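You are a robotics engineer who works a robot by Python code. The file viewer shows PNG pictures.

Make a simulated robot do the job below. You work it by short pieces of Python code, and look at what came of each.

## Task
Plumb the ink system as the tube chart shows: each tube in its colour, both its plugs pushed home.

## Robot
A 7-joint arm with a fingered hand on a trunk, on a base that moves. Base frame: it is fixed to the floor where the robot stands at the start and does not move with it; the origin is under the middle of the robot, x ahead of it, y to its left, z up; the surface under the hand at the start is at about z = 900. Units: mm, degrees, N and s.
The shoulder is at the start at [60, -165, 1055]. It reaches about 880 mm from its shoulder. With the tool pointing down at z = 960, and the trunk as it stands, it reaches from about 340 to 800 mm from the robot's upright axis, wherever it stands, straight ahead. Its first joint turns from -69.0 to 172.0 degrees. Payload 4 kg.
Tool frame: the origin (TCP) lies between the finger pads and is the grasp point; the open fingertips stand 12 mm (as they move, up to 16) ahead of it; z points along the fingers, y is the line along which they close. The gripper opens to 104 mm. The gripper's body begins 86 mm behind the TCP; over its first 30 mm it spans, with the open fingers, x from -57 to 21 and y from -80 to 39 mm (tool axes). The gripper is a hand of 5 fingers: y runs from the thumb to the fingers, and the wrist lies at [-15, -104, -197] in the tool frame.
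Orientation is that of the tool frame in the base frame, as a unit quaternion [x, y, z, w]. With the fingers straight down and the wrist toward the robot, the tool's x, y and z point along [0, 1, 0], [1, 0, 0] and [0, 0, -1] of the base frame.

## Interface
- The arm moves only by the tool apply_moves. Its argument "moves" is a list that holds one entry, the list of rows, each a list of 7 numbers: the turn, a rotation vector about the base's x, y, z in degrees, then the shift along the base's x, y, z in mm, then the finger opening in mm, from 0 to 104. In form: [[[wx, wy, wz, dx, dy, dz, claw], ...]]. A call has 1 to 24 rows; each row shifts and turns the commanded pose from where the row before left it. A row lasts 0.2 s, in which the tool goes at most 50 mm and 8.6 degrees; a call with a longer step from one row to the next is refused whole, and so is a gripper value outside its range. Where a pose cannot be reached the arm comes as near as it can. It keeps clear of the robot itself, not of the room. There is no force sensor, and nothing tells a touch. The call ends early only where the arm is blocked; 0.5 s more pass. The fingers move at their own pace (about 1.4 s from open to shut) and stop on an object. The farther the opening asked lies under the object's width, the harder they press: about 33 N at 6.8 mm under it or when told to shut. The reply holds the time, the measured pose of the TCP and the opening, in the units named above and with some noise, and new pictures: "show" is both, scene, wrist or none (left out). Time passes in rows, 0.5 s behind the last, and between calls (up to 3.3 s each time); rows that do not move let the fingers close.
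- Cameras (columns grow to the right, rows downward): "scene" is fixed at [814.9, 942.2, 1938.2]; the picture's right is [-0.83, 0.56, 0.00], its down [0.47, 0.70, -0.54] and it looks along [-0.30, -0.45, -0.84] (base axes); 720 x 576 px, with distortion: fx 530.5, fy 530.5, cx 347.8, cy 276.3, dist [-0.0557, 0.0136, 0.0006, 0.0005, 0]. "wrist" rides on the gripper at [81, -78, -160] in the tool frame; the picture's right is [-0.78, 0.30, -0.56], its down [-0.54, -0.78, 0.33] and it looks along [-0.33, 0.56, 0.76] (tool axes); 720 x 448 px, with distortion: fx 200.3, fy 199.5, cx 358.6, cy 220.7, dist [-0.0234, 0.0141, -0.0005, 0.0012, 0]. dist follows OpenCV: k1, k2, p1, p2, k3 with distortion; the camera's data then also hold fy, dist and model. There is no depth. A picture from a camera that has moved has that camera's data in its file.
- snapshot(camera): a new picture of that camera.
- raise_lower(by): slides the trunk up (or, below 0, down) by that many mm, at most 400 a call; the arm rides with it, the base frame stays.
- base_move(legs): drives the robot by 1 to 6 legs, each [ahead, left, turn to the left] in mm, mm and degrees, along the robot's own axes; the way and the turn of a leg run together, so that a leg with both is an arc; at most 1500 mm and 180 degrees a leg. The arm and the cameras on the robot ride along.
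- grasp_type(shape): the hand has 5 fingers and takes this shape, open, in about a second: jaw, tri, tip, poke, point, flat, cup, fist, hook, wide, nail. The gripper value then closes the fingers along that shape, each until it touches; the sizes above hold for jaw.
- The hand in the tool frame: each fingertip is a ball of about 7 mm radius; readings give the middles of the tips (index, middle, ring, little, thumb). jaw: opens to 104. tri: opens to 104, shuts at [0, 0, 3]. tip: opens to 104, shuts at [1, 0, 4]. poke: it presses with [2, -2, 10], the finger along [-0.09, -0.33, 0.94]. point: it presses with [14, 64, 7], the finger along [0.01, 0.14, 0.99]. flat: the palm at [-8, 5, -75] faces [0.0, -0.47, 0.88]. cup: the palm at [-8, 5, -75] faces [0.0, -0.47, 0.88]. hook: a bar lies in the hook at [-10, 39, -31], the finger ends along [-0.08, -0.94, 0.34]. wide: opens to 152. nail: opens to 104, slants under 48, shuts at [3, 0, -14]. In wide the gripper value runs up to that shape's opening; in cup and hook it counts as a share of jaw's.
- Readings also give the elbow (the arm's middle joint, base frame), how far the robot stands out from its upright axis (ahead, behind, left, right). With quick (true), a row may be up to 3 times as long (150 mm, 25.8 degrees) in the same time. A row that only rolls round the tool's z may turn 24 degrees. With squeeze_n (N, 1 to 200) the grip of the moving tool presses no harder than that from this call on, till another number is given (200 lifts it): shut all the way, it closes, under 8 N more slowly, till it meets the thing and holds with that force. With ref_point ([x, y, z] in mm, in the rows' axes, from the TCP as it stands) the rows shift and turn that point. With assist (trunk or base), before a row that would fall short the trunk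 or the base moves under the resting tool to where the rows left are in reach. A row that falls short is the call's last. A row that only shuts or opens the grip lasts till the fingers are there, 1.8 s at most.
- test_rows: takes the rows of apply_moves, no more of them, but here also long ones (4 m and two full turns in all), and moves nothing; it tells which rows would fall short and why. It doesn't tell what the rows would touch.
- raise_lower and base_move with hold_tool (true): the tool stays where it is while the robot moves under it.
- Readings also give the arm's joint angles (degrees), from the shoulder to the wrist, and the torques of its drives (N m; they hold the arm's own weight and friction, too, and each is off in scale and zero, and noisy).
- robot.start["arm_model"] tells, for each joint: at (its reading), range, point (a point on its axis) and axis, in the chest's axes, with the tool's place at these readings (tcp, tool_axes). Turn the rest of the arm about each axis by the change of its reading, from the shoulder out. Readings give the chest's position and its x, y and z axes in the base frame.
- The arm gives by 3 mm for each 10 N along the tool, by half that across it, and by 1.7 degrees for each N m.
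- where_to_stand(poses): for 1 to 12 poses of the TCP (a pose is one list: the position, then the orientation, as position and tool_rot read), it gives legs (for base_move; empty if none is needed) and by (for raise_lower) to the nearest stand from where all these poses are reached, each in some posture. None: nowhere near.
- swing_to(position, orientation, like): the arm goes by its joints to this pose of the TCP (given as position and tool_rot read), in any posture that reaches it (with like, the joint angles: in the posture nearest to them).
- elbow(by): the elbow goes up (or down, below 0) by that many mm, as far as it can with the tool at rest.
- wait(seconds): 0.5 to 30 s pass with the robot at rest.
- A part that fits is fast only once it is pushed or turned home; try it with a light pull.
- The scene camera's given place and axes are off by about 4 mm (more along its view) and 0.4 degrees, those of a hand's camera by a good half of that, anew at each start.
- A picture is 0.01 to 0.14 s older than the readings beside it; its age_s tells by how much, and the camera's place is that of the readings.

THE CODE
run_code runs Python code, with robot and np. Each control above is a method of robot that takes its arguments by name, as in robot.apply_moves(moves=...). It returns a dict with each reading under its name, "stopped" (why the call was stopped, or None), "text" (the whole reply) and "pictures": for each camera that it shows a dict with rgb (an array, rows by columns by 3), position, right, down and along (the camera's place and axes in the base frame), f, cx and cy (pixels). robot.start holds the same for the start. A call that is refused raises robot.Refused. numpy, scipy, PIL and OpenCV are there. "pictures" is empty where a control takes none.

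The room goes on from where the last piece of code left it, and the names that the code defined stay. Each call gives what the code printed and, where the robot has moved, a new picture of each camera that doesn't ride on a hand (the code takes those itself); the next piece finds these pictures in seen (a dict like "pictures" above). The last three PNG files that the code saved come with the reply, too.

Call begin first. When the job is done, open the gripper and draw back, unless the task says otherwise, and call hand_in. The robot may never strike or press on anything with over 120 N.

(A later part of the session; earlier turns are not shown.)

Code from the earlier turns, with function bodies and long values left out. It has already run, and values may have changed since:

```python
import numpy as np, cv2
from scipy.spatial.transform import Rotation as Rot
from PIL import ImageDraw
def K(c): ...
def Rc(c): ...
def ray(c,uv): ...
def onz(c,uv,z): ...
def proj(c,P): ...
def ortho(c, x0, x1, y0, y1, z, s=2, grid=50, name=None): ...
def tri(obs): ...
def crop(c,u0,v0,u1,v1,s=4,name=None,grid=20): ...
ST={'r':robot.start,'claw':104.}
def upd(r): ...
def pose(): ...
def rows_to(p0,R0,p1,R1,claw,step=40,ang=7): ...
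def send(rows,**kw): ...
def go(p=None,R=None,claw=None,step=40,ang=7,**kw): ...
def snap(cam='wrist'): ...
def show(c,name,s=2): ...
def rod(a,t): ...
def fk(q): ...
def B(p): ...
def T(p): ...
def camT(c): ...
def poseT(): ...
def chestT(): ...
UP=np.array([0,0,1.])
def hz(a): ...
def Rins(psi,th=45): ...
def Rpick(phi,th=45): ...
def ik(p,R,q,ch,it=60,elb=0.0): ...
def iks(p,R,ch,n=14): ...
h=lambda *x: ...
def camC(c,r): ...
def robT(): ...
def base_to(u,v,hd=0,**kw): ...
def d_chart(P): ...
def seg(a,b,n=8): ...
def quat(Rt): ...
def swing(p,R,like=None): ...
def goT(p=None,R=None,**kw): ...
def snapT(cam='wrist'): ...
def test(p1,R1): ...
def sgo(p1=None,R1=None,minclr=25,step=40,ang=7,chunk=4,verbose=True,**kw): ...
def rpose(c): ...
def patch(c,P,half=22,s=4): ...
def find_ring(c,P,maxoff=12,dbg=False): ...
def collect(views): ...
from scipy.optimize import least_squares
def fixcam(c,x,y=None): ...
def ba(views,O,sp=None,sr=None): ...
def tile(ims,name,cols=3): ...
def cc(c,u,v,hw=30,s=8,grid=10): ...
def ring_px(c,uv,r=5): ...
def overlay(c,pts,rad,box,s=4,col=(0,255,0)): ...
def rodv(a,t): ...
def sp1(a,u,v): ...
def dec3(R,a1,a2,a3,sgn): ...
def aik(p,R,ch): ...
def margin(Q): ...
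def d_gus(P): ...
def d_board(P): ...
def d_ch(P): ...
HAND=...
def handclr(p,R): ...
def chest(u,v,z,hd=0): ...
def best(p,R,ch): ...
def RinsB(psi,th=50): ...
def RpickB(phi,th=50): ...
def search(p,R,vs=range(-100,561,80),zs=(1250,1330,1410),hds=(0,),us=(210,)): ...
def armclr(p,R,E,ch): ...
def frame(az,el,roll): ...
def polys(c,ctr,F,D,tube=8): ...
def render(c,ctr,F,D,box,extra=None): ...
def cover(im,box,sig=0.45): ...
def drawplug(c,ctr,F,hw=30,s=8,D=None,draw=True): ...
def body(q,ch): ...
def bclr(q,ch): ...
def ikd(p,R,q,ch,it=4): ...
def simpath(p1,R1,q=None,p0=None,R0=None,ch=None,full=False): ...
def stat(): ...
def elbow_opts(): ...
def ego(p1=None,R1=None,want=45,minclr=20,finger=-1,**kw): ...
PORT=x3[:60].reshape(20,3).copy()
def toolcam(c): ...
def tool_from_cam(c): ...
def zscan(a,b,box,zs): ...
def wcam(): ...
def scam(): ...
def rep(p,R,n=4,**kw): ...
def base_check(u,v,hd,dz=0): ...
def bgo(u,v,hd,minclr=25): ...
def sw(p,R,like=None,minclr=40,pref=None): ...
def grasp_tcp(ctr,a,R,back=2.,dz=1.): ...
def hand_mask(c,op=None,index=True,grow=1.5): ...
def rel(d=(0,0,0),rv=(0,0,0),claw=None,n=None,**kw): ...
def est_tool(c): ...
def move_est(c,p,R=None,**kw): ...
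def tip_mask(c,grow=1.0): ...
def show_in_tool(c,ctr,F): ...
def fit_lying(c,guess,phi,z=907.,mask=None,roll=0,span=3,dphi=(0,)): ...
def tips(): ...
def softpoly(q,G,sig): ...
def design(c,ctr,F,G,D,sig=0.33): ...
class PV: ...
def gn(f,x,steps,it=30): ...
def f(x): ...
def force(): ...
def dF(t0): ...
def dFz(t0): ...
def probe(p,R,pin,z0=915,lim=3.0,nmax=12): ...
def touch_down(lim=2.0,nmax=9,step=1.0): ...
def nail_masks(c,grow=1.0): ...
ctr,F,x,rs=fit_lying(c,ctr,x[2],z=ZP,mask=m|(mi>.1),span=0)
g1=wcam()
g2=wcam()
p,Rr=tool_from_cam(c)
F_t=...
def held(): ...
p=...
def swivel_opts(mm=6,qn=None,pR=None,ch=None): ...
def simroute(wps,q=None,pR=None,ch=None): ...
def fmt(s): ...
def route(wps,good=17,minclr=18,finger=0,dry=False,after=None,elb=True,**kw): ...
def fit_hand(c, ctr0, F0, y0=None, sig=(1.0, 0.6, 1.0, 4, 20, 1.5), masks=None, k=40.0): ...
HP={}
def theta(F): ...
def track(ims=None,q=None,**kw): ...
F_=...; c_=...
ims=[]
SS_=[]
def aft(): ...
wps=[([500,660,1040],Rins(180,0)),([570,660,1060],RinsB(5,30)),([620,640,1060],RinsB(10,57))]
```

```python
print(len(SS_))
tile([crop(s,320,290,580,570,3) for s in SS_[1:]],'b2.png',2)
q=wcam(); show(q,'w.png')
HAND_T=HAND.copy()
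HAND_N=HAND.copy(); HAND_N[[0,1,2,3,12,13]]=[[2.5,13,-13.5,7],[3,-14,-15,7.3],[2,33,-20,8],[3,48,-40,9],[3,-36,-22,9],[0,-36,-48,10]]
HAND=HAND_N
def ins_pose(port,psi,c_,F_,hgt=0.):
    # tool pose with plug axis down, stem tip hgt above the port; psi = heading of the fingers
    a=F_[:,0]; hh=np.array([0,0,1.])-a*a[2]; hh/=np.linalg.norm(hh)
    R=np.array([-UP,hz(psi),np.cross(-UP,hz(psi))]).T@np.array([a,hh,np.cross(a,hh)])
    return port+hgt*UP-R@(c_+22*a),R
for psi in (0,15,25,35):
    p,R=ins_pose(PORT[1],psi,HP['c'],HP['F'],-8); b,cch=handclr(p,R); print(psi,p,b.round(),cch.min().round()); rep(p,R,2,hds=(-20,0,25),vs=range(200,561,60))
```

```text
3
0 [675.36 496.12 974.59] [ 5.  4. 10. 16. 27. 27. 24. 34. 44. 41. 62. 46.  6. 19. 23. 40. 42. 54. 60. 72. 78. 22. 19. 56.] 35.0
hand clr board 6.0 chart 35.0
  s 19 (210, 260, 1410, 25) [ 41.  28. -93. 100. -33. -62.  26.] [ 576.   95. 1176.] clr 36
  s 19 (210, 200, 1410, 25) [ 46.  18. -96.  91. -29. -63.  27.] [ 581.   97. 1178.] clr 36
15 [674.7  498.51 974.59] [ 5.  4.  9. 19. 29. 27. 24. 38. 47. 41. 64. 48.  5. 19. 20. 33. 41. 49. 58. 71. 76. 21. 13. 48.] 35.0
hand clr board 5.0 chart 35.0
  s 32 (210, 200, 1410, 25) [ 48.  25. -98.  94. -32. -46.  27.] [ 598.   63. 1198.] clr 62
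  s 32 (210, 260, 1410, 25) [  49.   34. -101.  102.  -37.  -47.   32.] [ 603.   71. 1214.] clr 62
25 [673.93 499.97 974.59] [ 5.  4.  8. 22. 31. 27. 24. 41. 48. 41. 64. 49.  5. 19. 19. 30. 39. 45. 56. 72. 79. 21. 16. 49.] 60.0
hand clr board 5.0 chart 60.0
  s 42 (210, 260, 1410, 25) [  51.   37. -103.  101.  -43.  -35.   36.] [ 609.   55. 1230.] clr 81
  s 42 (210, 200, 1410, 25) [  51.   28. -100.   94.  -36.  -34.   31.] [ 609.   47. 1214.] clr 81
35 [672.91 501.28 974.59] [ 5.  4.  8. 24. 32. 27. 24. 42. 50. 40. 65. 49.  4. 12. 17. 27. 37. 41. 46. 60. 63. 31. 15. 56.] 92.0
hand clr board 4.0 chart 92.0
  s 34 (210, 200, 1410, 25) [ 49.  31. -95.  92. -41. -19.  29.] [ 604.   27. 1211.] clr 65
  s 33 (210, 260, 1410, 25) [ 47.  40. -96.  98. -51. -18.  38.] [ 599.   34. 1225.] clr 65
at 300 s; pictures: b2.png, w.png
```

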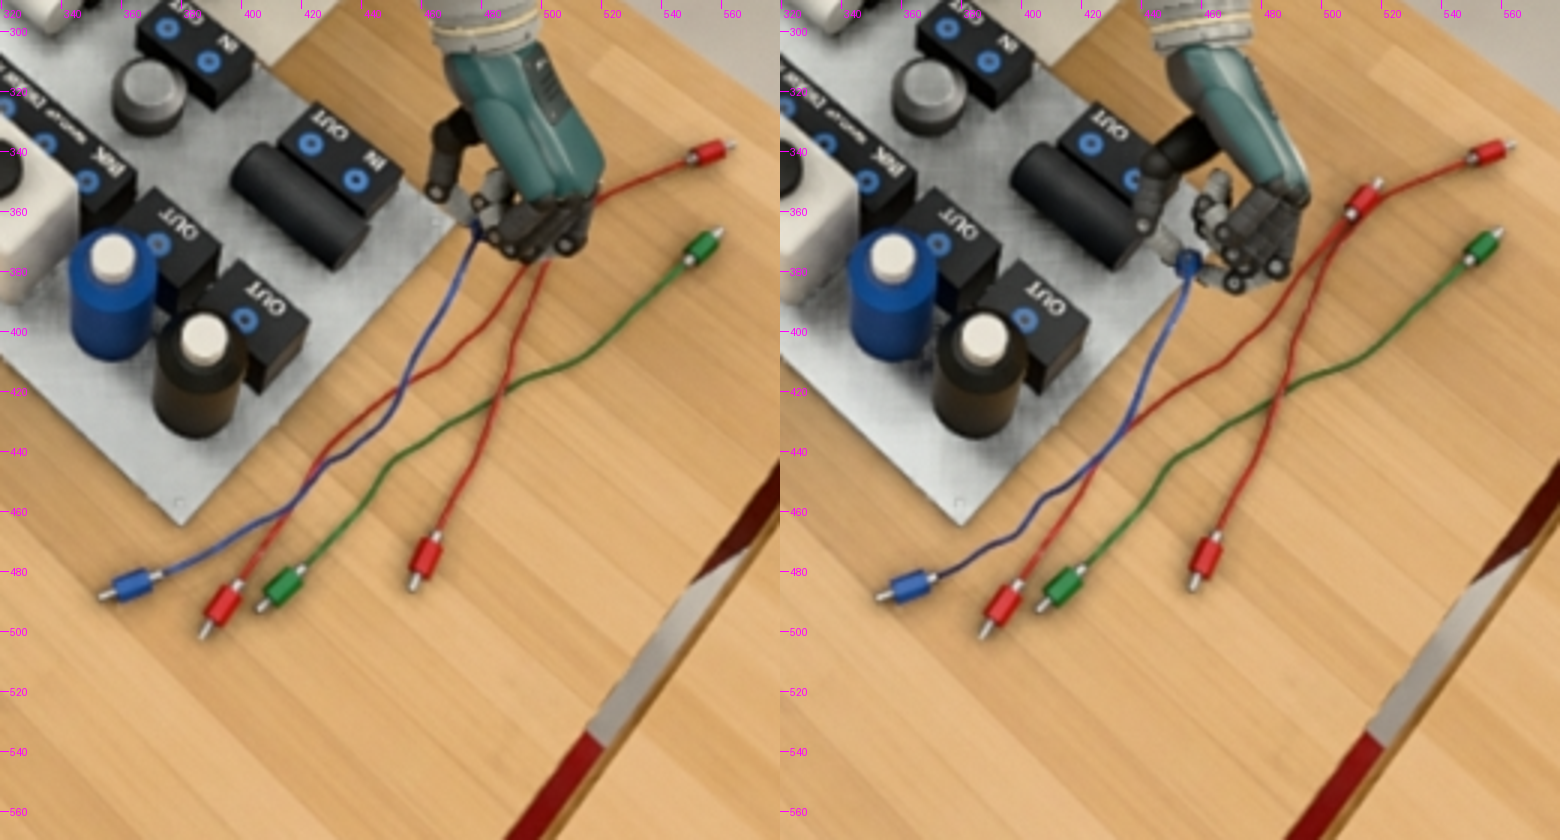

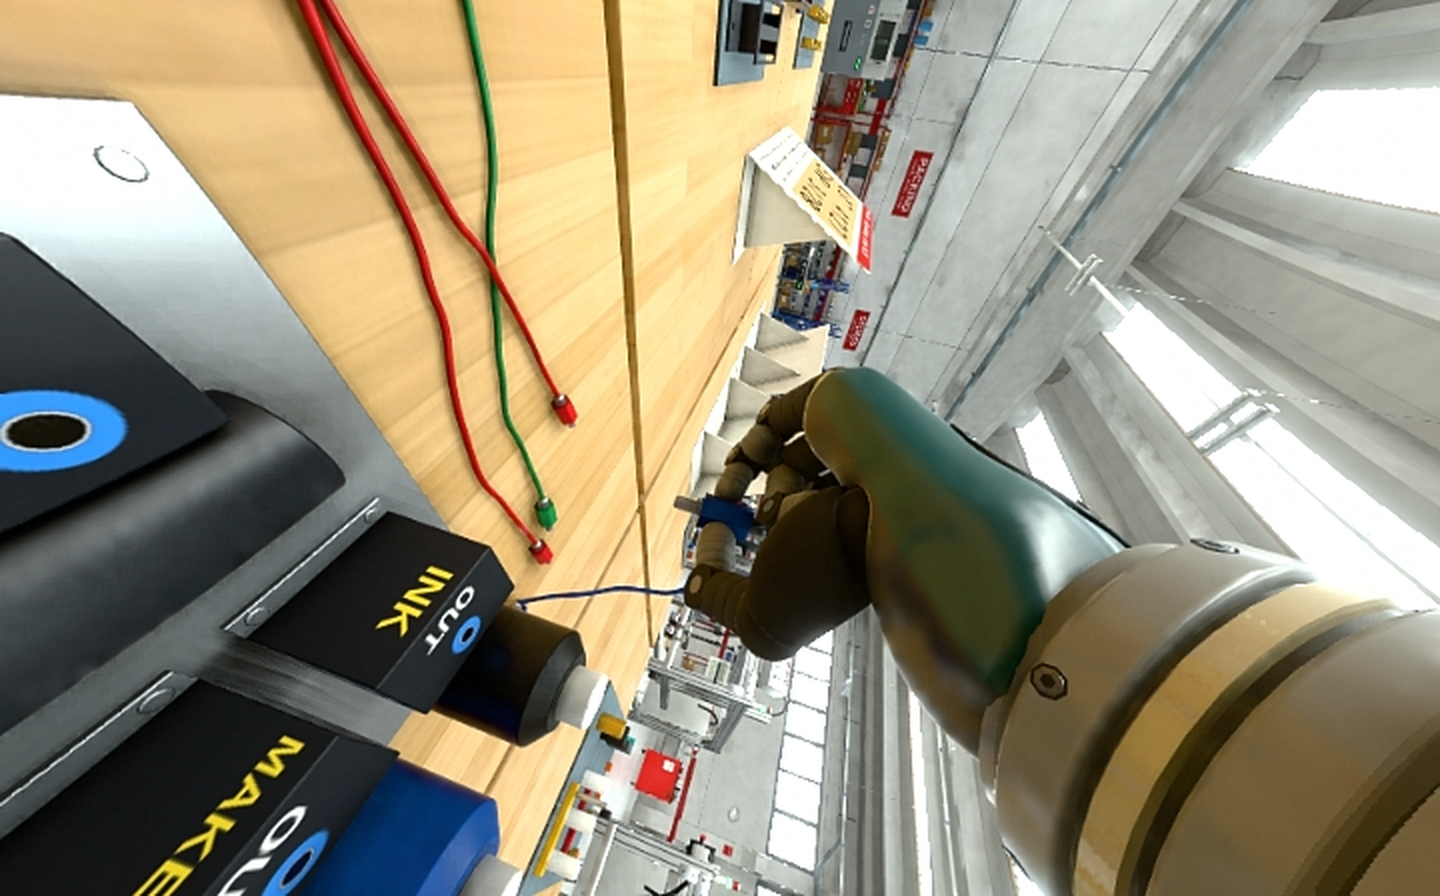

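```python
p,R=ins_pose(PORT[1],25,HP['c'],HP['F'],75)
ok=route([(p+[0,140,0],R)],step=20) and held()
ok=ok and bgo(210,265,25) and held(); stat()
ims=[]
p2,R=ins_pose(PORT[1],25,HP['c'],HP['F'],25)
ok=ok and route([(p2,R)],step=15,finger=5)
q=track(ims); s=scam(); show(q,'w.png'); tile(ims+[cc(s,*proj(s,PORT[1]+[0,0,30]),30,8)],'a.png')
```

```text
t 300.6 tcp [ 671.46  643.33 1057.4 ] q [  76.   38. -122.  116.  -30.  -46.   40.] elb [ 657.  224. 1324.] open 8.2 clr [72. 50.] chest [ 211.  406. 1402.]
base [207.2 270.7  25.4]
t 302.7 tcp [ 674.68  500.36 1056.7 ] q [  76.   38. -122.  116.  -30.  -46.   40.] elb [ 658.   79. 1321.] open 8.2 clr [70. 42.] chest [ 213.  265. 1400.]
t 304.3 tcp [ 672.79  501.08 1007.2 ] q [  69.   36. -121.  109.  -38.  -44.   45.] elb [ 650.   85. 1292.] open 8.2 clr [55. 11.] chest [ 213.  266. 1400.]
  in hand y [ 1.46 -0.68 -0.22  0.26  8.93  0.78] theta 64.9 tip [21.23 -1.83 -0.79] res 10.3 open 8.2
at 304 s; pictures: scene, w.png, a.png
```

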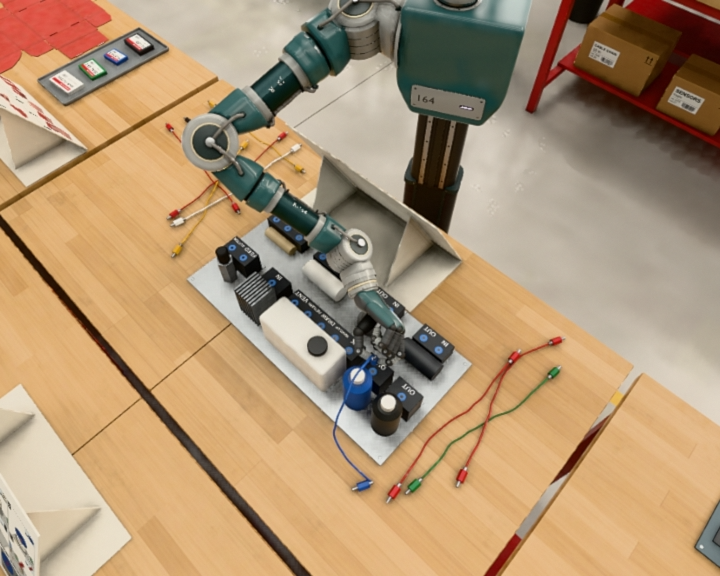

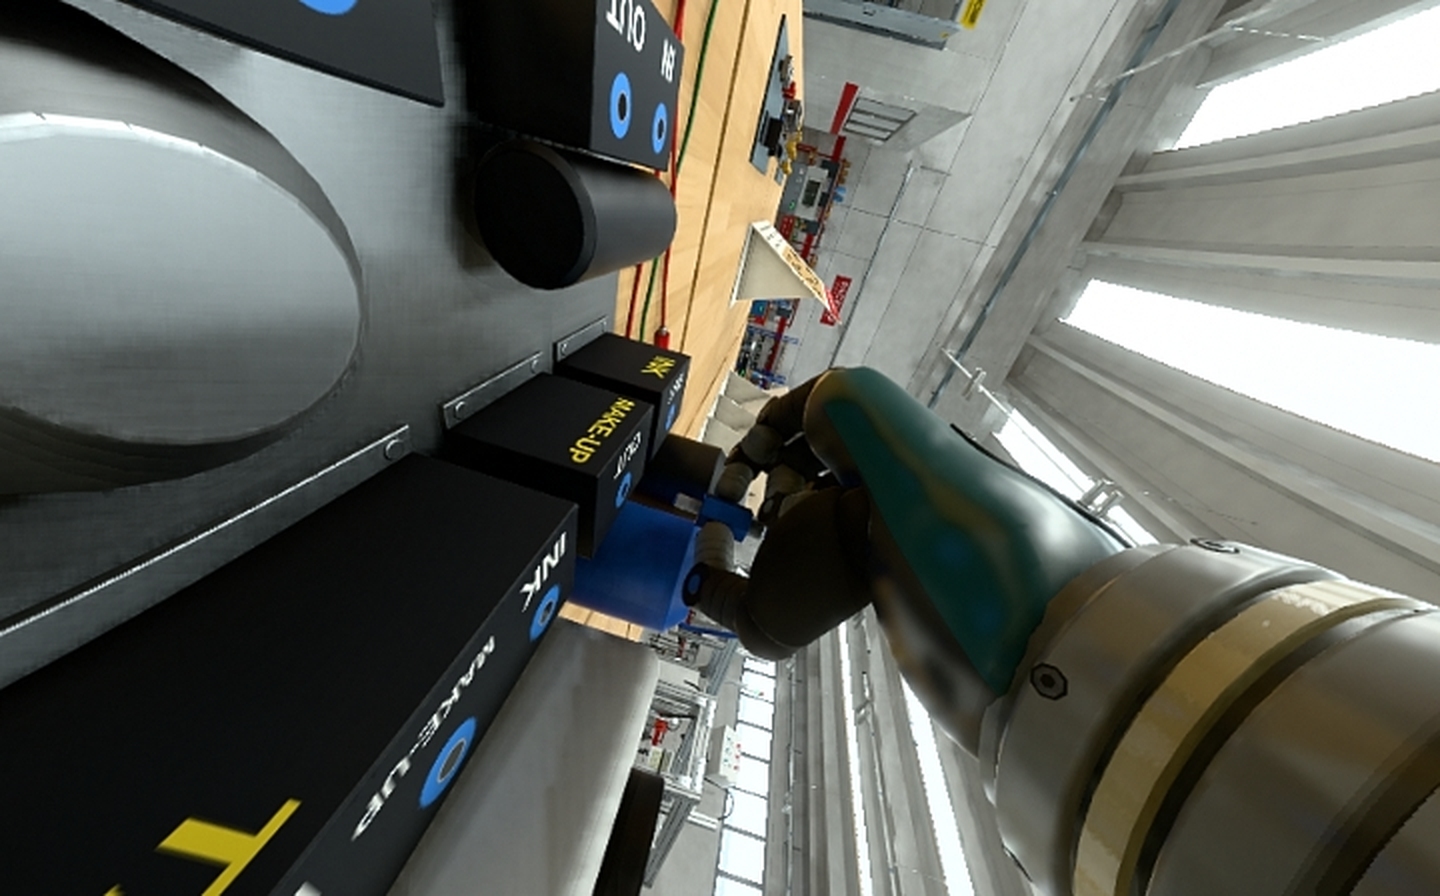

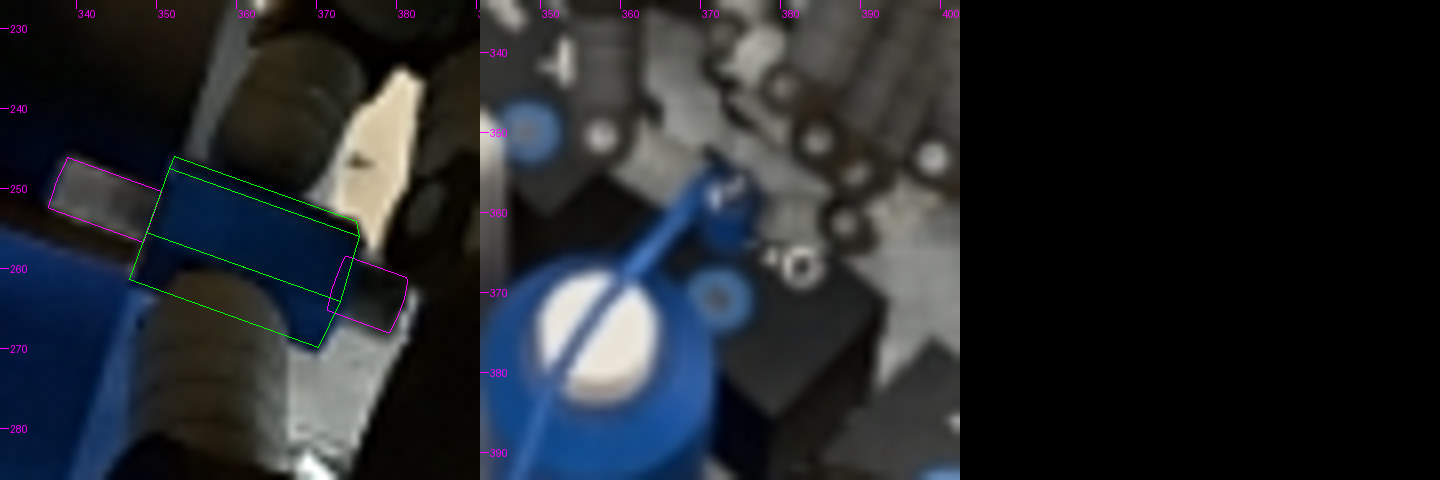

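```python
def ring_fit(c,i,skip=None):
    # image-space fit of the ring's blueness; returns pixel of its centre and quality
    P=PORT[i]; H,Wd=c['rgb'].shape[:2]; uv=proj(c,P); o=c['position']-P
    if -o@c['along']<25 or o[2]/np.linalg.norm(o)<0.09: return None
    t=np.arange(24)*np.pi/12; cir=np.c_[np.cos(t),np.sin(t),0*t]
    out=proj(c,P+9*cir); inn=proj(c,P+4.3*cir)
    lo=np.floor(out.min(0)).astype(int)-4; hi=np.ceil(out.max(0)).astype(int)+5
    if lo[0]<0 or lo[1]<0 or hi[0]>Wd or hi[1]>H: return None
    yy,xx=np.mgrid[lo[1]:hi[1],lo[0]:hi[0]]; G=np.c_[xx.ravel(),yy.ravel()].astype(float)
    k=softpoly(out,G,1.0)>0.05; G=G[k]; I=c['rgb'][yy.ravel()[k],xx.ravel()[k]].astype(float)
    def f(d,full=False):
        a=softpoly(out+d,G,.35); b=softpoly(inn+d,G,.35); A=np.c_[a-b,b,1-a]
        co=np.linalg.lstsq(A,I,rcond=None)[0]; r=A@co-I
        if full: return co,r
        return (r/np.sqrt(1+np.linalg.norm(r,axis=1,keepdims=True)/25)).ravel()
    g=[np.array([a,b],float) for a in(-1.5,0,1.5) for b in(-1.5,0,1.5)]; d=min(g,key=lambda d:(f(d)**2).sum())
    d,r=gn(f,d,[.3,.3]); co,r=f(d,True); con=co[0,2]-co[0,0]
    ql=np.sqrt((r**2).mean())/max(np.linalg.norm(co[0]-co[2]),1)
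    if con<50 or co[0,1]<co[0,0]+20: return None
    return uv+d,ql
def localize(c,qmax=0.125,verbose=True,skip=()):
    ob=[(i,)+b for i in range(20) if i not in skip and np.linalg.norm(c['position']-PORT[i])<420 for b in [ring_fit(c,i)] if b and b[1]<qmax]
    p2,R2=rpose(c); p1,R1=tool_from_cam(c); pri=.25*(p2-p1)
    if not ob: print('no rings'); return fixcam(c,np.zeros(6),np.r_[pri,0,0,0])
    ii=[o[0] for o in ob]; uv=np.array([o[1] for o in ob])
    f=lambda y:np.r_[((proj(fixcam(c,np.zeros(6),y),PORT[ii])-uv)/.15).ravel(),(y[:3]-pri)/.55,y[3:]/.07]
    s=least_squares(f,np.zeros(6),loss='soft_l1')
    if verbose: print('  rings',ii,'q',np.round([o[2] for o in ob],2),'corr',s.x,'rms',round((s.fun[:-6]*.15).std(),2))
    return fixcam(c,np.zeros(6),s.x)
ql=localize(q); p,R=tool_from_cam(ql); tipw=p+R@HP['tip']; print('tip-port',tipw-PORT[1],'axis',R@HP['F'][:,0]); print('reading',poseT()[0]-p)
for i in range(20):
    b=ring_fit(s,i)
    if b: print(i,b[0]-proj(s,PORT[i]),round(b[1],2))
im=drawplug(s,p+R@HP['c'],R@HP['F'],hw=16,s=24); im2=drawplug(s,p+R@HP['c'],R@HP['F'],hw=16,s=24,draw=False); tile([im,im2],'a.png',2)
```

```text
no rings
tip-port [-3.26  0.87 24.89] axis [-0.06  0.   -1.  ]
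reading [ 0.8  -0.   -0.56]
0 [ 0.24 -0.07] 0.17
1 [-0.8   0.45] 0.19
7 [-0.57  0.1 ] 0.17
8 [-0.08  0.2 ] 0.07
9 [0.02 0.04] 0.07
10 [0.09 0.04] 0.08
11 [-0.01 -0.07] 0.07
17 [ 0.1  -0.08] 0.17
18 [ 0.06 -0.14] 0.08
19 [-0.27  0.21] 0.11
at 304 s; pictures: a.png
```

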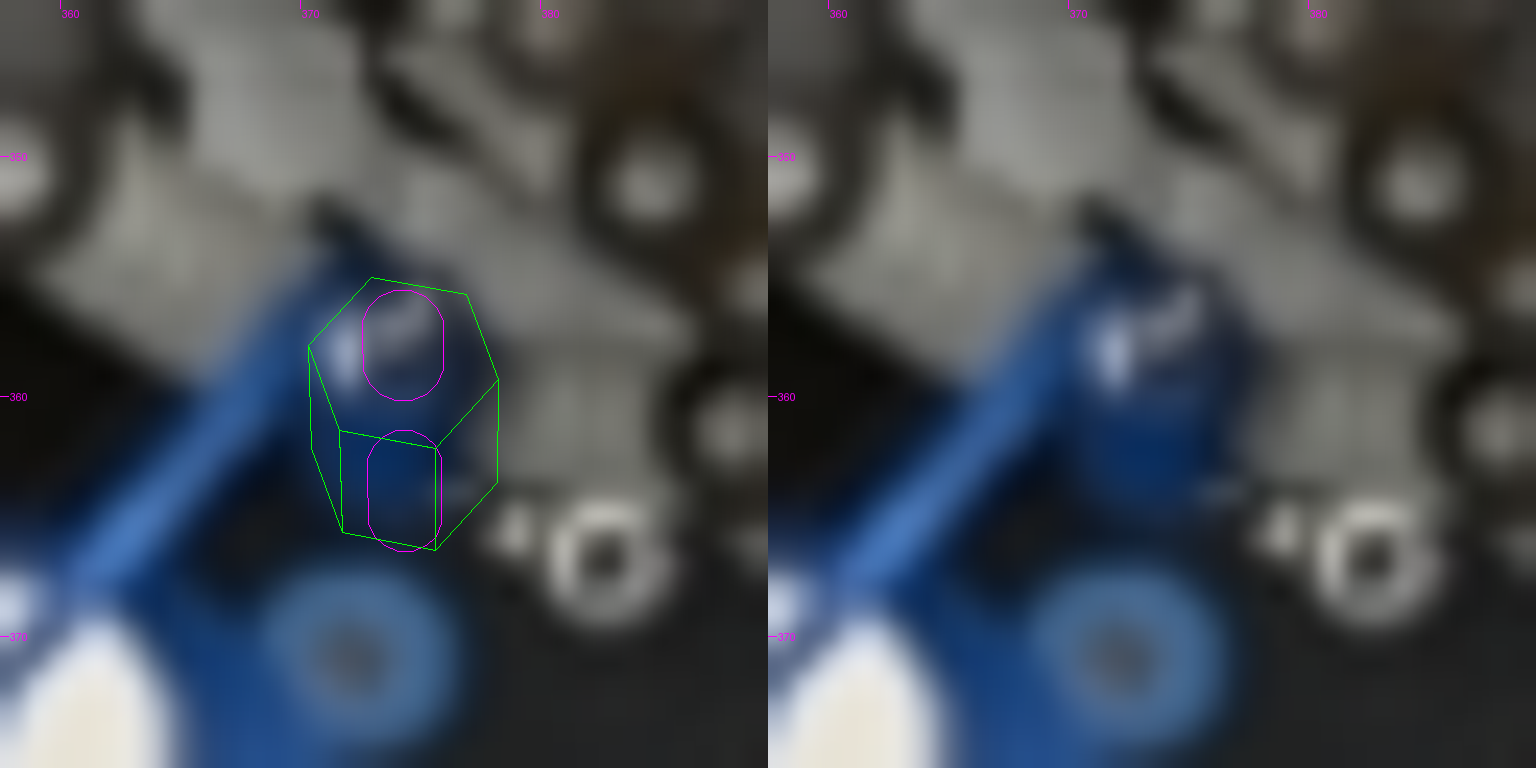

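```python
def drawring(c,i,hw=20,s=10,im=None,org=None):
    P=PORT[i]; uv=proj(c,P); H,Wd=c['rgb'].shape[:2]
    u0=int(np.clip(uv[0]-hw,0,Wd-2*hw));v0=int(np.clip(uv[1]-hw,0,H-2*hw))
    if im is None: im=crop(c,u0,v0,u0+2*hw,v0+2*hw,s,grid=10)
    else: u0,v0=org
    d=ImageDraw.Draw(im); t=np.arange(24)*np.pi/12; cir=np.c_[np.cos(t),np.sin(t),0*t]
    for r in (9,4): d.polygon([tuple(x) for x in (proj(c,P+r*cir)-[u0,v0]+.5)*s],outline=(255,255,0))
    return im
for i in (0,1,2,3,10,11): print(i,ring_fit(q,i),(q['position']-PORT[i]))
tile([drawring(q,i,24,9) for i in (0,1,2,3,10,11)],'a.png')
```

```text
0 (array([334.75, 207.76]), np.float64(0.3350622885778097)) [-122.96 -208.46   42.51]
1 (array([311.53, 244.18]), np.float64(0.16901107511299873)) [-122.61 -133.58   42.56]
2 (array([272.37, 304.91]), np.float64(0.14050842381692172)) [-122.2   -68.64   42.46]
3 (array([226.84, 376.51]), np.float64(0.19178335615939313)) [-121.9   -28.64   42.43]
10 (array([329.65,  64.  ]), np.float64(0.12545095245692423)) [  13.75 -194.42   66.32]
11 (array([310.38,  52.63]), np.float64(0.1606775034926332)) [  13.94 -154.43   66.31]
at 304 s; pictures: a.png
```

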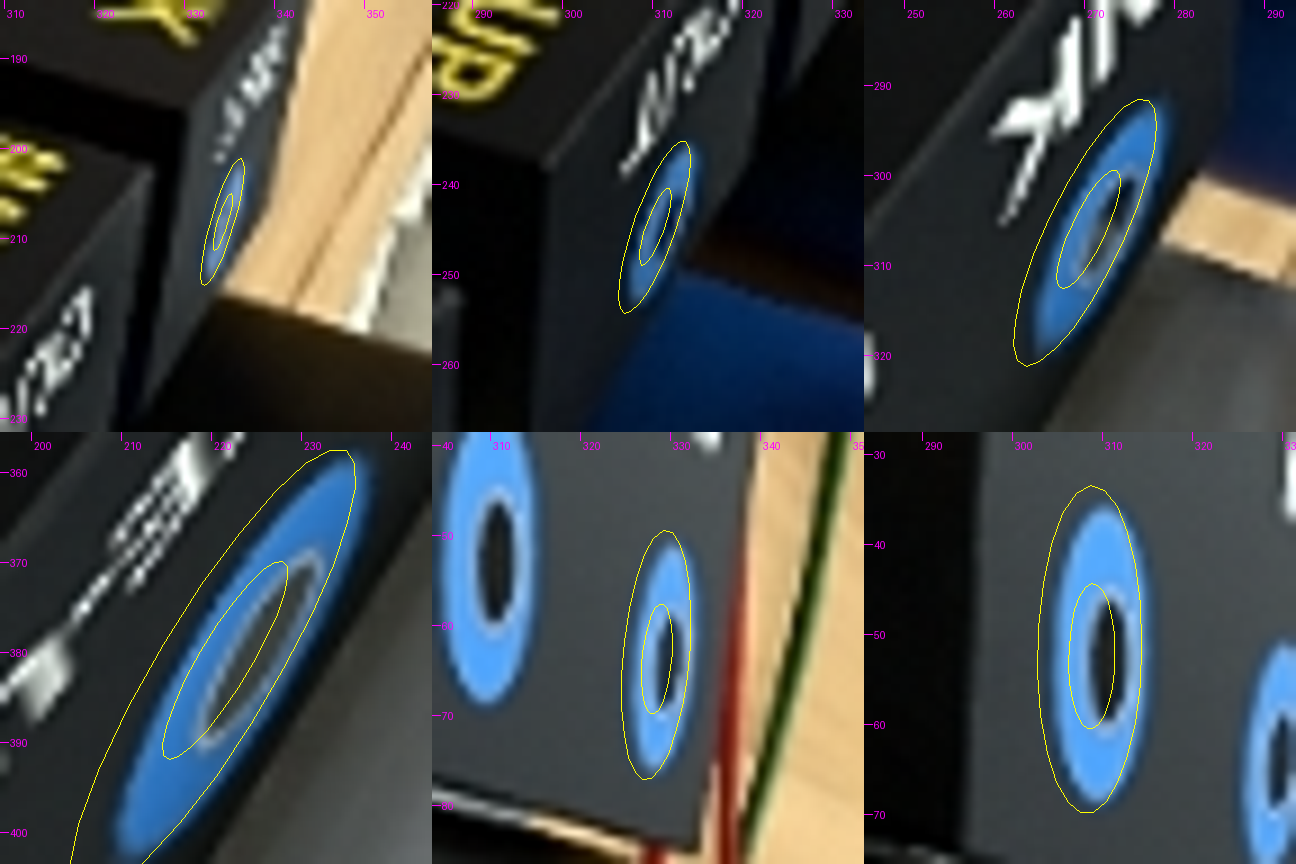

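```python
def ring_fit(c,i,skip=None):
    P=PORT[i]; H,Wd=c['rgb'].shape[:2]; uv=proj(c,P); o=c['position']-P
    if -o@c['along']<25 or o[2]/np.linalg.norm(o)<0.07: return None
    t=np.arange(24)*np.pi/12; cir=np.c_[np.cos(t),np.sin(t),0*t]
    out=proj(c,P+8.1*cir); inn=proj(c,P+3.9*cir+.15*UP); in2=proj(c,P+3.2*cir+.3*UP)
    lo=np.floor(out.min(0)).astype(int)-4; hi=np.ceil(out.max(0)).astype(int)+5
    if lo[0]<0 or lo[1]<0 or hi[0]>Wd or hi[1]>H: return None
    yy,xx=np.mgrid[lo[1]:hi[1],lo[0]:hi[0]]; G0=np.c_[xx.ravel(),yy.ravel()].astype(float); I0=c['rgb'][yy.ravel(),xx.ravel()].astype(float)
    def f(d,full=False):
        a=softpoly(out+d,G,.35); b=softpoly(inn+d,G,.35); e=softpoly(in2+d,G,.35); A=np.c_[a-b,b-e,e,1-a]
        co=np.linalg.solve(A.T@A+.01*np.eye(4),A.T@I); r=A@co-I
        if full: return co,r
        return (r/np.sqrt(1+np.linalg.norm(r,axis=1,keepdims=True)/25)).ravel()
    k=softpoly(out,G0,1.0)>0.04; G=G0[k]; I=I0[k]; st=max(1.,.9*c['f']/np.linalg.norm(o))
    g=[np.array([a,b],float)*st for a in(-2,-1,0,1,2) for b in(-2,-1,0,1,2)]; d=min(g,key=lambda d:(f(d)**2).sum())
    k=softpoly(out+d,G0,1.0)>0.15; G=G0[k]; I=I0[k]
    d,r=gn(f,d,[.3,.3]); co,r=f(d,True); con=co[0,2]-co[0,0]
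    ql=np.sqrt((r**2).mean())/max(np.linalg.norm(co[0]-co[3]),1)
    if con<45 or co[0,1]<co[0,0]+15: return None
    return uv+d,ql
def localize(c,qmax=0.085,verbose=True,skip=()):
    al=[(i,)+b for i in range(20) if i not in skip and np.linalg.norm(c['position']-PORT[i])<420 for b in [ring_fit(c,i)] if b]; ob=[o for o in al if o[2]<qmax]
    p2,R2=rpose(c); p1,R1=tool_from_cam(c); pri=.25*(p2-p1)
    if not ob: print('  no rings',[(o[0],round(o[2],2)) for o in al]); return fixcam(c,np.zeros(6),np.r_[pri,0,0,0])
    ii=[o[0] for o in ob]; uv=np.array([o[1] for o in ob]); sg=(.1+.1*c['f']/np.linalg.norm(c['position']-PORT[ii],axis=1))[:,None]
    f=lambda y:np.r_[((proj(fixcam(c,np.zeros(6),y),PORT[ii])-uv)/sg).ravel(),(y[:3]-pri)/.55,y[3:]/.07]
    s=least_squares(f,np.zeros(6),loss='soft_l1')
    if verbose: print('  rings',ii,'corr',s.x,'rms',round(s.fun[:-6].std(),2))
    return fixcam(c,np.zeros(6),s.x)
def where(i,ims=None,dotrack=True,verbose=True):
    q=track(ims) if dotrack else wcam()
    ql=localize(q,verbose=verbose); p,R=tool_from_cam(ql); d=p+R@HP['tip']-PORT[i]; a=R@HP['F'][:,0]
    print('  tip-port',d,'axis',a); HP.update(p=p,R=R,d=d,a=a,ql=ql); return d,a
def align(i,hgt,lean=(0,0,-1.),off=(0,0),maxrot=8):
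    a=HP['a']; t=np.array(lean,float); t/=np.linalg.norm(t); rv=np.cross(a,t); rv=rv/max(np.linalg.norm(rv),1e-9)*min(np.degrees(np.arccos(np.clip(a@t,-1,1))),maxrot)
    R1=Rot.from_rotvec(rv,degrees=True).as_matrix()@HP['R']; p1=PORT[i]+np.r_[off,hgt]-R1@HP['tip']
    print('  clr',[x.min().round() for x in (handclr(p1,R1)[0][2:],handclr(p1,R1)[1])])
    return rel(p1-HP['p'],rv,n=max(2,int(np.linalg.norm(p1-HP['p'])/8),int(np.linalg.norm(rv)/1.5)))
for i in (0,1,2,3,10,11): print(i,ring_fit(q,i))
ims=[]; where(1,ims)
p,R=ins_pose(PORT[1],25,HP['c'],HP['F'],-11); print(handclr(p,R)[0].round())
align(1,8); where(1,ims); align(1,3); where(1,ims); s=scam()
p,R=HP['p'],HP['R']
ims+=[drawring(HP['ql'],1,24,10),drawplug(s,p+R@HP['c'],R@HP['F'],hw=12,s=20),drawplug(s,p+R@HP['c'],R@HP['F'],hw=12,s=20,draw=False)]
tile(ims,'a.png')
```

```text
0 (array([334.75, 207.89]), np.float64(0.12365976485528711))
1 (array([311.41, 244.3 ]), np.float64(0.05317544236283639))
2 (array([272.26, 305.12]), np.float64(0.07141949499902646))
3 (array([224.77, 379.04]), np.float64(0.07810757202974357))
10 (array([329.46,  64.  ]), np.float64(0.04671762247711708))
11 (array([310.18,  52.94]), np.float64(0.052400426163336025))
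  in hand y [ 1.5  -0.67 -0.22  0.36  8.9   0.67] theta 64.9 tip [21.26 -1.86 -0.75] res 11.1 open 8.2
  rings [1, 2, 3, 10, 11] corr [ 0.1  -0.78 -0.63  0.02  0.04 -0.03] rms 0.25
  tip-port [-3.31  0.11 24.37] axis [-0.06  0.   -1.  ]
[ 2.  2.  4. 18. 28. 22. 20. 40. 48. 41. 64. 45.  3. 15. 16. 26. 35. 41. 52. 65. 72. 13.  8. 42.]
  clr [np.float64(7.0), np.float64(63.0)]
  in hand y [ 1.31 -0.82 -0.24 -1.94  9.86  0.71] theta 65.9 tip [21.27 -1.99 -1.21] res 8.8 open 8.2
  rings [3, 10, 11] corr [ 0.39  0.25  0.24 -0.03 -0.03  0.01] rms 0.17
  tip-port [-0.26  0.19  8.84] axis [-0.01 -0.01 -1.  ]
  clr [np.float64(7.0), np.float64(62.0)]
  in hand y [ 1.02 -0.5   0.2  -1.05  8.37 -0.25] theta 64.4 tip [20.55 -2.04 -0.49] res 10.5 open 8.4
  rings [3, 10, 11] corr [ 0.48 -0.5   1.2   0.01 -0.01 -0.  ] rms 0.14
  tip-port [1.77 0.05 3.29] axis [ 0.03 -0.01 -1.  ]
at 306 s; pictures: scene, a.png
```

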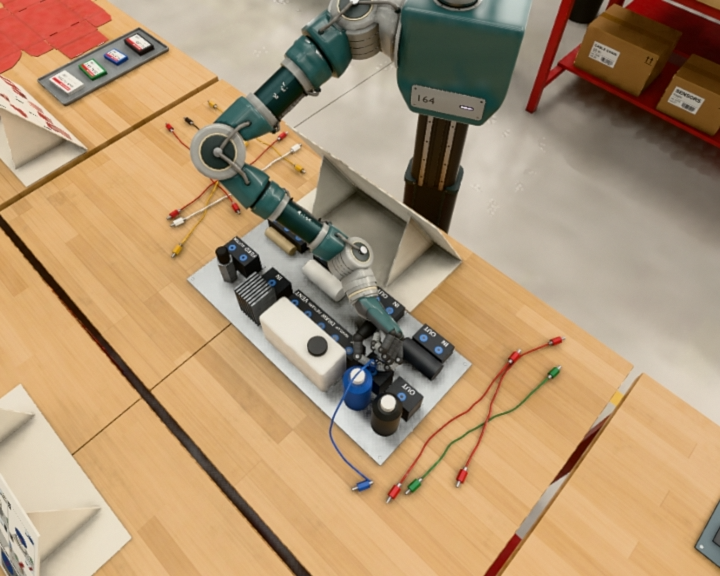

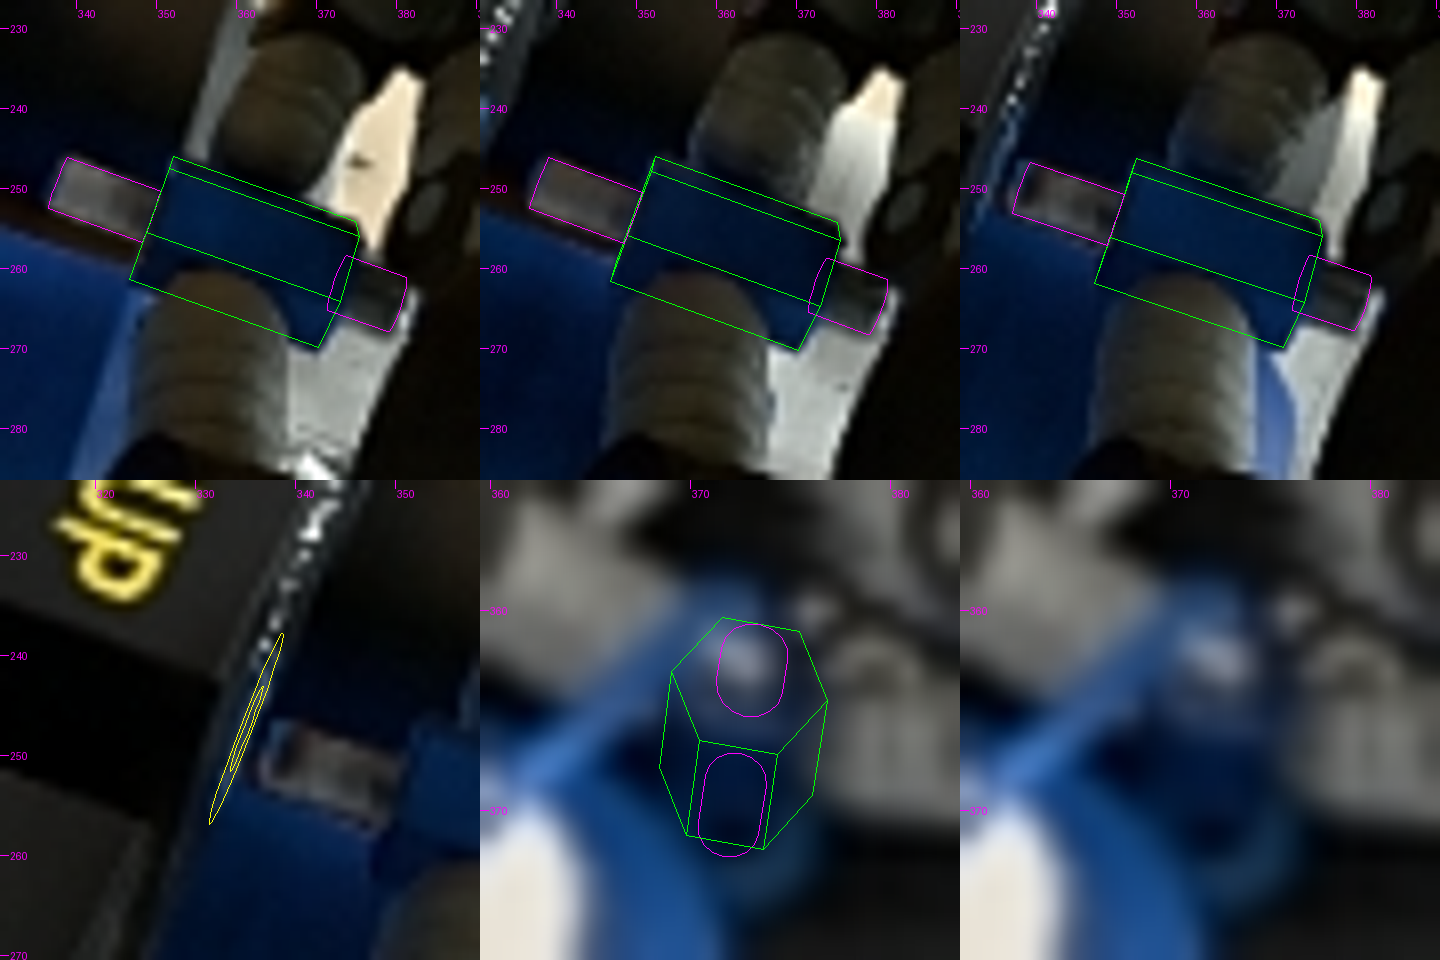

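```python
rel([-1.5,0,0]); ims=[]; where(1,ims,verbose=False)
rel([0,0,-1]); t0=force()[0]
for k in range(6):
    rel([0,0,-1]); f=dF(t0); print(k,'F',f.round(1),round(dFz(t0),1)); where(1,ims,verbose=False)
    if dFz(t0)>3: break
tile(ims,'a.png',4)
```

```text
in hand y [ 0.92 -0.55  0.17 -0.72  8.39  0.03] theta 64.4 tip [20.49 -1.97 -0.58] res 9.7 open 8.4
  tip-port [0.45 0.68 4.11] axis [ 0.03 -0.   -1.  ]
0 F [ 0.6  2.2 -1. ] 0.5
  in hand y [ 0.92 -0.54  0.22 -1.16  8.36 -0.07] theta 64.4 tip [20.44 -2.   -0.53] res 9.8 open 8.4
  tip-port [-0.44  1.63  1.82] axis [ 0.03 -0.   -1.  ]
1 F [1.6 1.9 0. ] 1.6
  in hand y [ 0.28 -0.59  0.35 -0.58  5.98  0.29] theta 62.0 tip [19.44 -1.9   0.04] res 9.8 open 8.4
  tip-port [0.48 1.32 1.29] axis [ 0.07  0.02 -1.  ]
2 F [0.6 1.9 2.5] 3.8
  in hand y [ 0.01 -0.31  0.39 -0.62 -0.06  0.45] theta 55.9 tip [18.   -1.56  1.91] res 9.5 open 8.7
  tip-port [1.97 2.43 1.43] axis [ 0.16  0.07 -0.98]
at 310 s; pictures: scene, a.png
```

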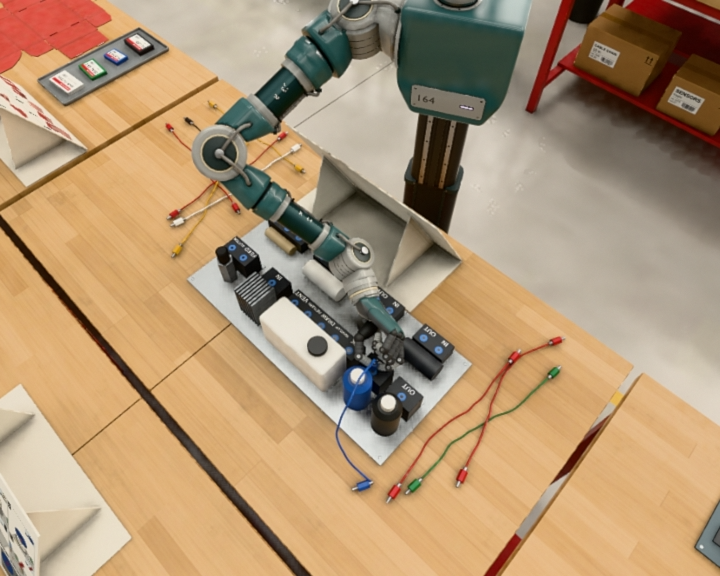

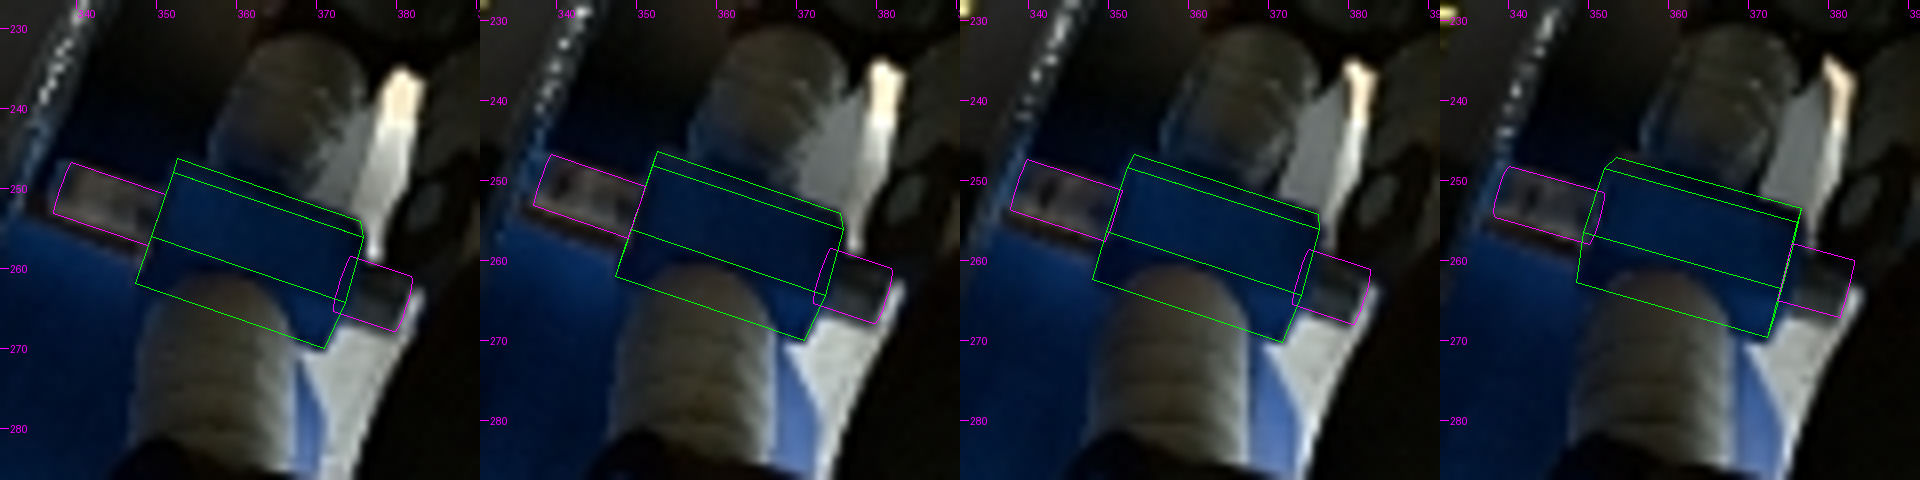

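```python
rel([0,0,6]); ims=[]; where(1,ims,verbose=False)
align(1,6,maxrot=12); where(1,ims); align(1,4); where(1,ims)
for k in range(3):
    d=HP['d']; rel([-d[0],-d[1],-0.6]); where(1,ims,verbose=False)
    if np.hypot(*HP['d'][:2])<.4: break
s=scam();p,R=HP['p'],HP['R']
tile([ims[-1],drawring(HP['ql'],1,24,10),drawplug(s,p+R@HP['c'],R@HP['F'],hw=12,s=20),drawplug(s,p+R@HP['c'],R@HP['F'],hw=12,s=20,draw=False)],'a.png',4)
```

```text
in hand y [ 1.14 -0.74  0.19 -2.51 11.33  0.84] theta 67.3 tip [21.12 -1.86 -1.47] res 9.1 open 8.2
  tip-port [-1.23  0.84  4.87] axis [-0.02 -0.01 -1.  ]
  clr [np.float64(7.0), np.float64(61.0)]
  in hand y [ 1.22 -0.76  0.15 -2.35 12.15  0.94] theta 68.2 tip [21.33 -1.83 -1.76] res 9.7 open 8.1
  rings [3, 10, 11] corr [-0.59 -0.62  0.47 -0.08 -0.07  0.03] rms 0.33
  tip-port [-0.24 -0.52  5.89] axis [-0.01 -0.   -1.  ]
  clr [np.float64(7.0), np.float64(60.0)]
  in hand y [ 0.69 -0.59  0.17 -2.    9.1   0.36] theta 65.1 tip [20.41 -1.88 -0.96] res 10.1 open 8.1
  rings [10, 11] corr [ 0.    0.02 -0.47 -0.02  0.    0.01] rms 0.16
  tip-port [ 0.65 -0.75  4.76] axis [ 0.05  0.01 -1.  ]
  in hand y [ 0.86 -0.71 -0.25 -1.43  9.37 -0.25] theta 65.4 tip [20.82 -2.24 -1.3 ] res 9.5 open 8.2
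  tip-port [-0.42  1.41  4.05] axis [ 0.05  0.   -1.  ]
  in hand y [ 0.86 -0.69 -0.2  -1.74  9.44 -0.26] theta 65.4 tip [20.8  -2.22 -1.29] res 9.0 open 8.2
  tip-port [-0.06  0.81  3.46] axis [ 0.05  0.   -1.  ]
  in hand y [ 0.91 -0.7  -0.34 -1.38  9.42 -0.32] theta 65.4 tip [20.92 -2.26 -1.36] res 9.3 open 8.2
  tip-port [-0.08  0.6   3.26] axis [ 0.05  0.   -1.  ]
at 316 s; pictures: scene, a.png
```

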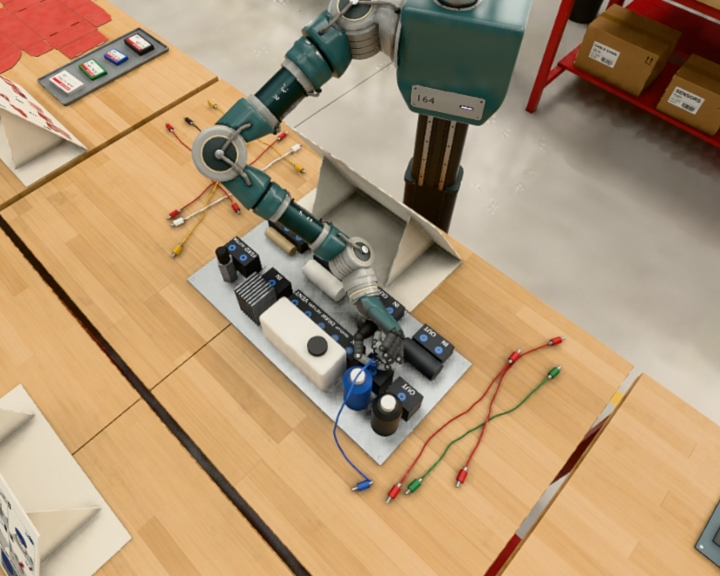

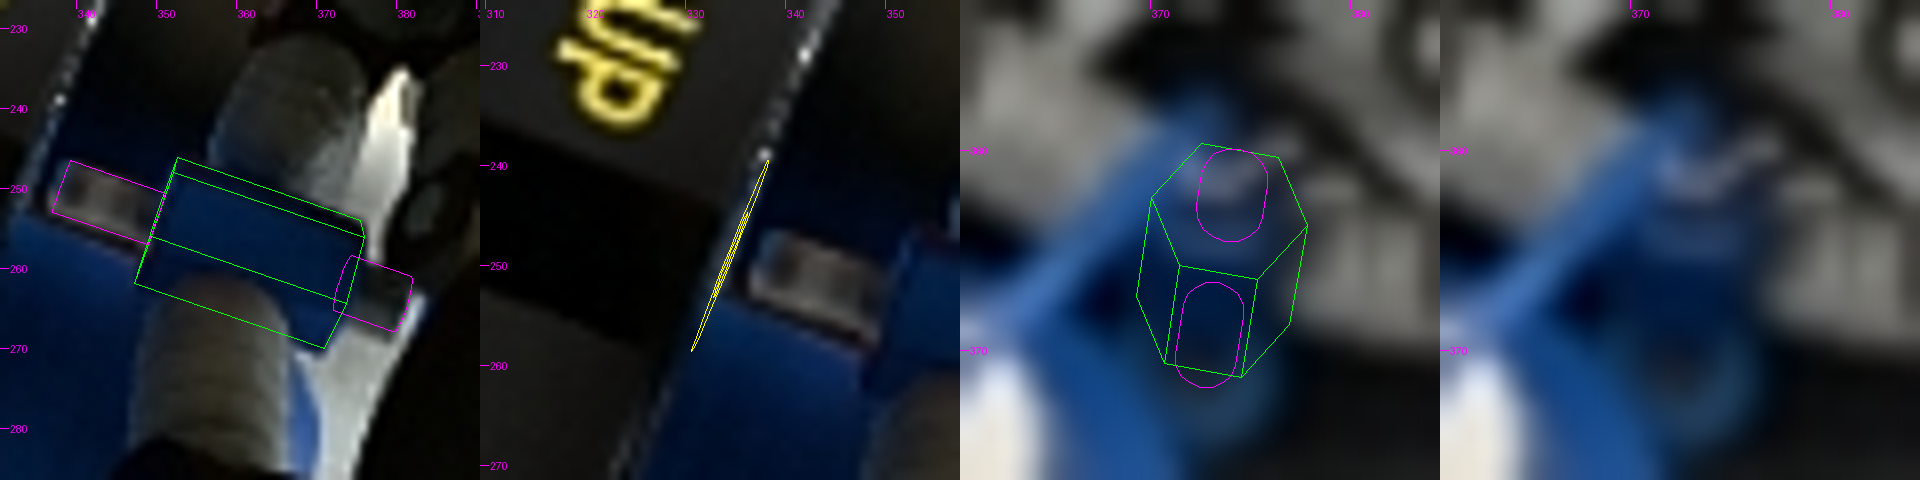

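```python
ims=[]; rel([0,-.4,-.6]); t0=force()[0]
for k in range(7):
    rel([0,0,-.8]); f=dF(t0); print(k,'F',f.round(1),round(dFz(t0),1)); where(1,ims,verbose=False)
    if dFz(t0)>3: break
tile(ims,'a.png',4)
```

```text
0 F [ 1.6  3.2 -2.1] 0.2
  in hand y [ 0.62 -0.4   0.42 -1.43  8.54 -0.12] theta 64.5 tip [20.12 -1.87 -0.59] res 9.8 open 8.2
  tip-port [ 0.49 -1.4   1.37] axis [ 0.06  0.01 -1.  ]
1 F [ 1.   2.7 -1.6] 0.3
  in hand y [ 0.67 -0.51  0.5  -1.52 10.08 -0.12] theta 66.1 tip [20.36 -1.99 -1.04] res 9.4 open 8.3
  tip-port [ 0.05 -1.81  1.29] axis [ 0.04 -0.   -1.  ]
2 F [0.7 0.9 1.4] 2.1
  in hand y [  0.67  -0.12   0.55   2.62 -14.12  -0.46] theta 41.9 tip [14.92 -1.72  6.47] res 10.2 open 7.5
  tip-port [8.22 3.1  2.89] axis [ 0.41  0.16 -0.9 ]
3 F [0.5 1.1 3.4] 4.1
  in hand y [-0.16 -0.32  0.17  0.59  7.62 -1.09] theta 63.6 tip [19.45 -2.16 -0.93] res 9.3 open 7.7
  tip-port [ 0.66 -1.02  1.09] axis [ 0.09  0.   -1.  ]
at 319 s; pictures: scene, a.png
```

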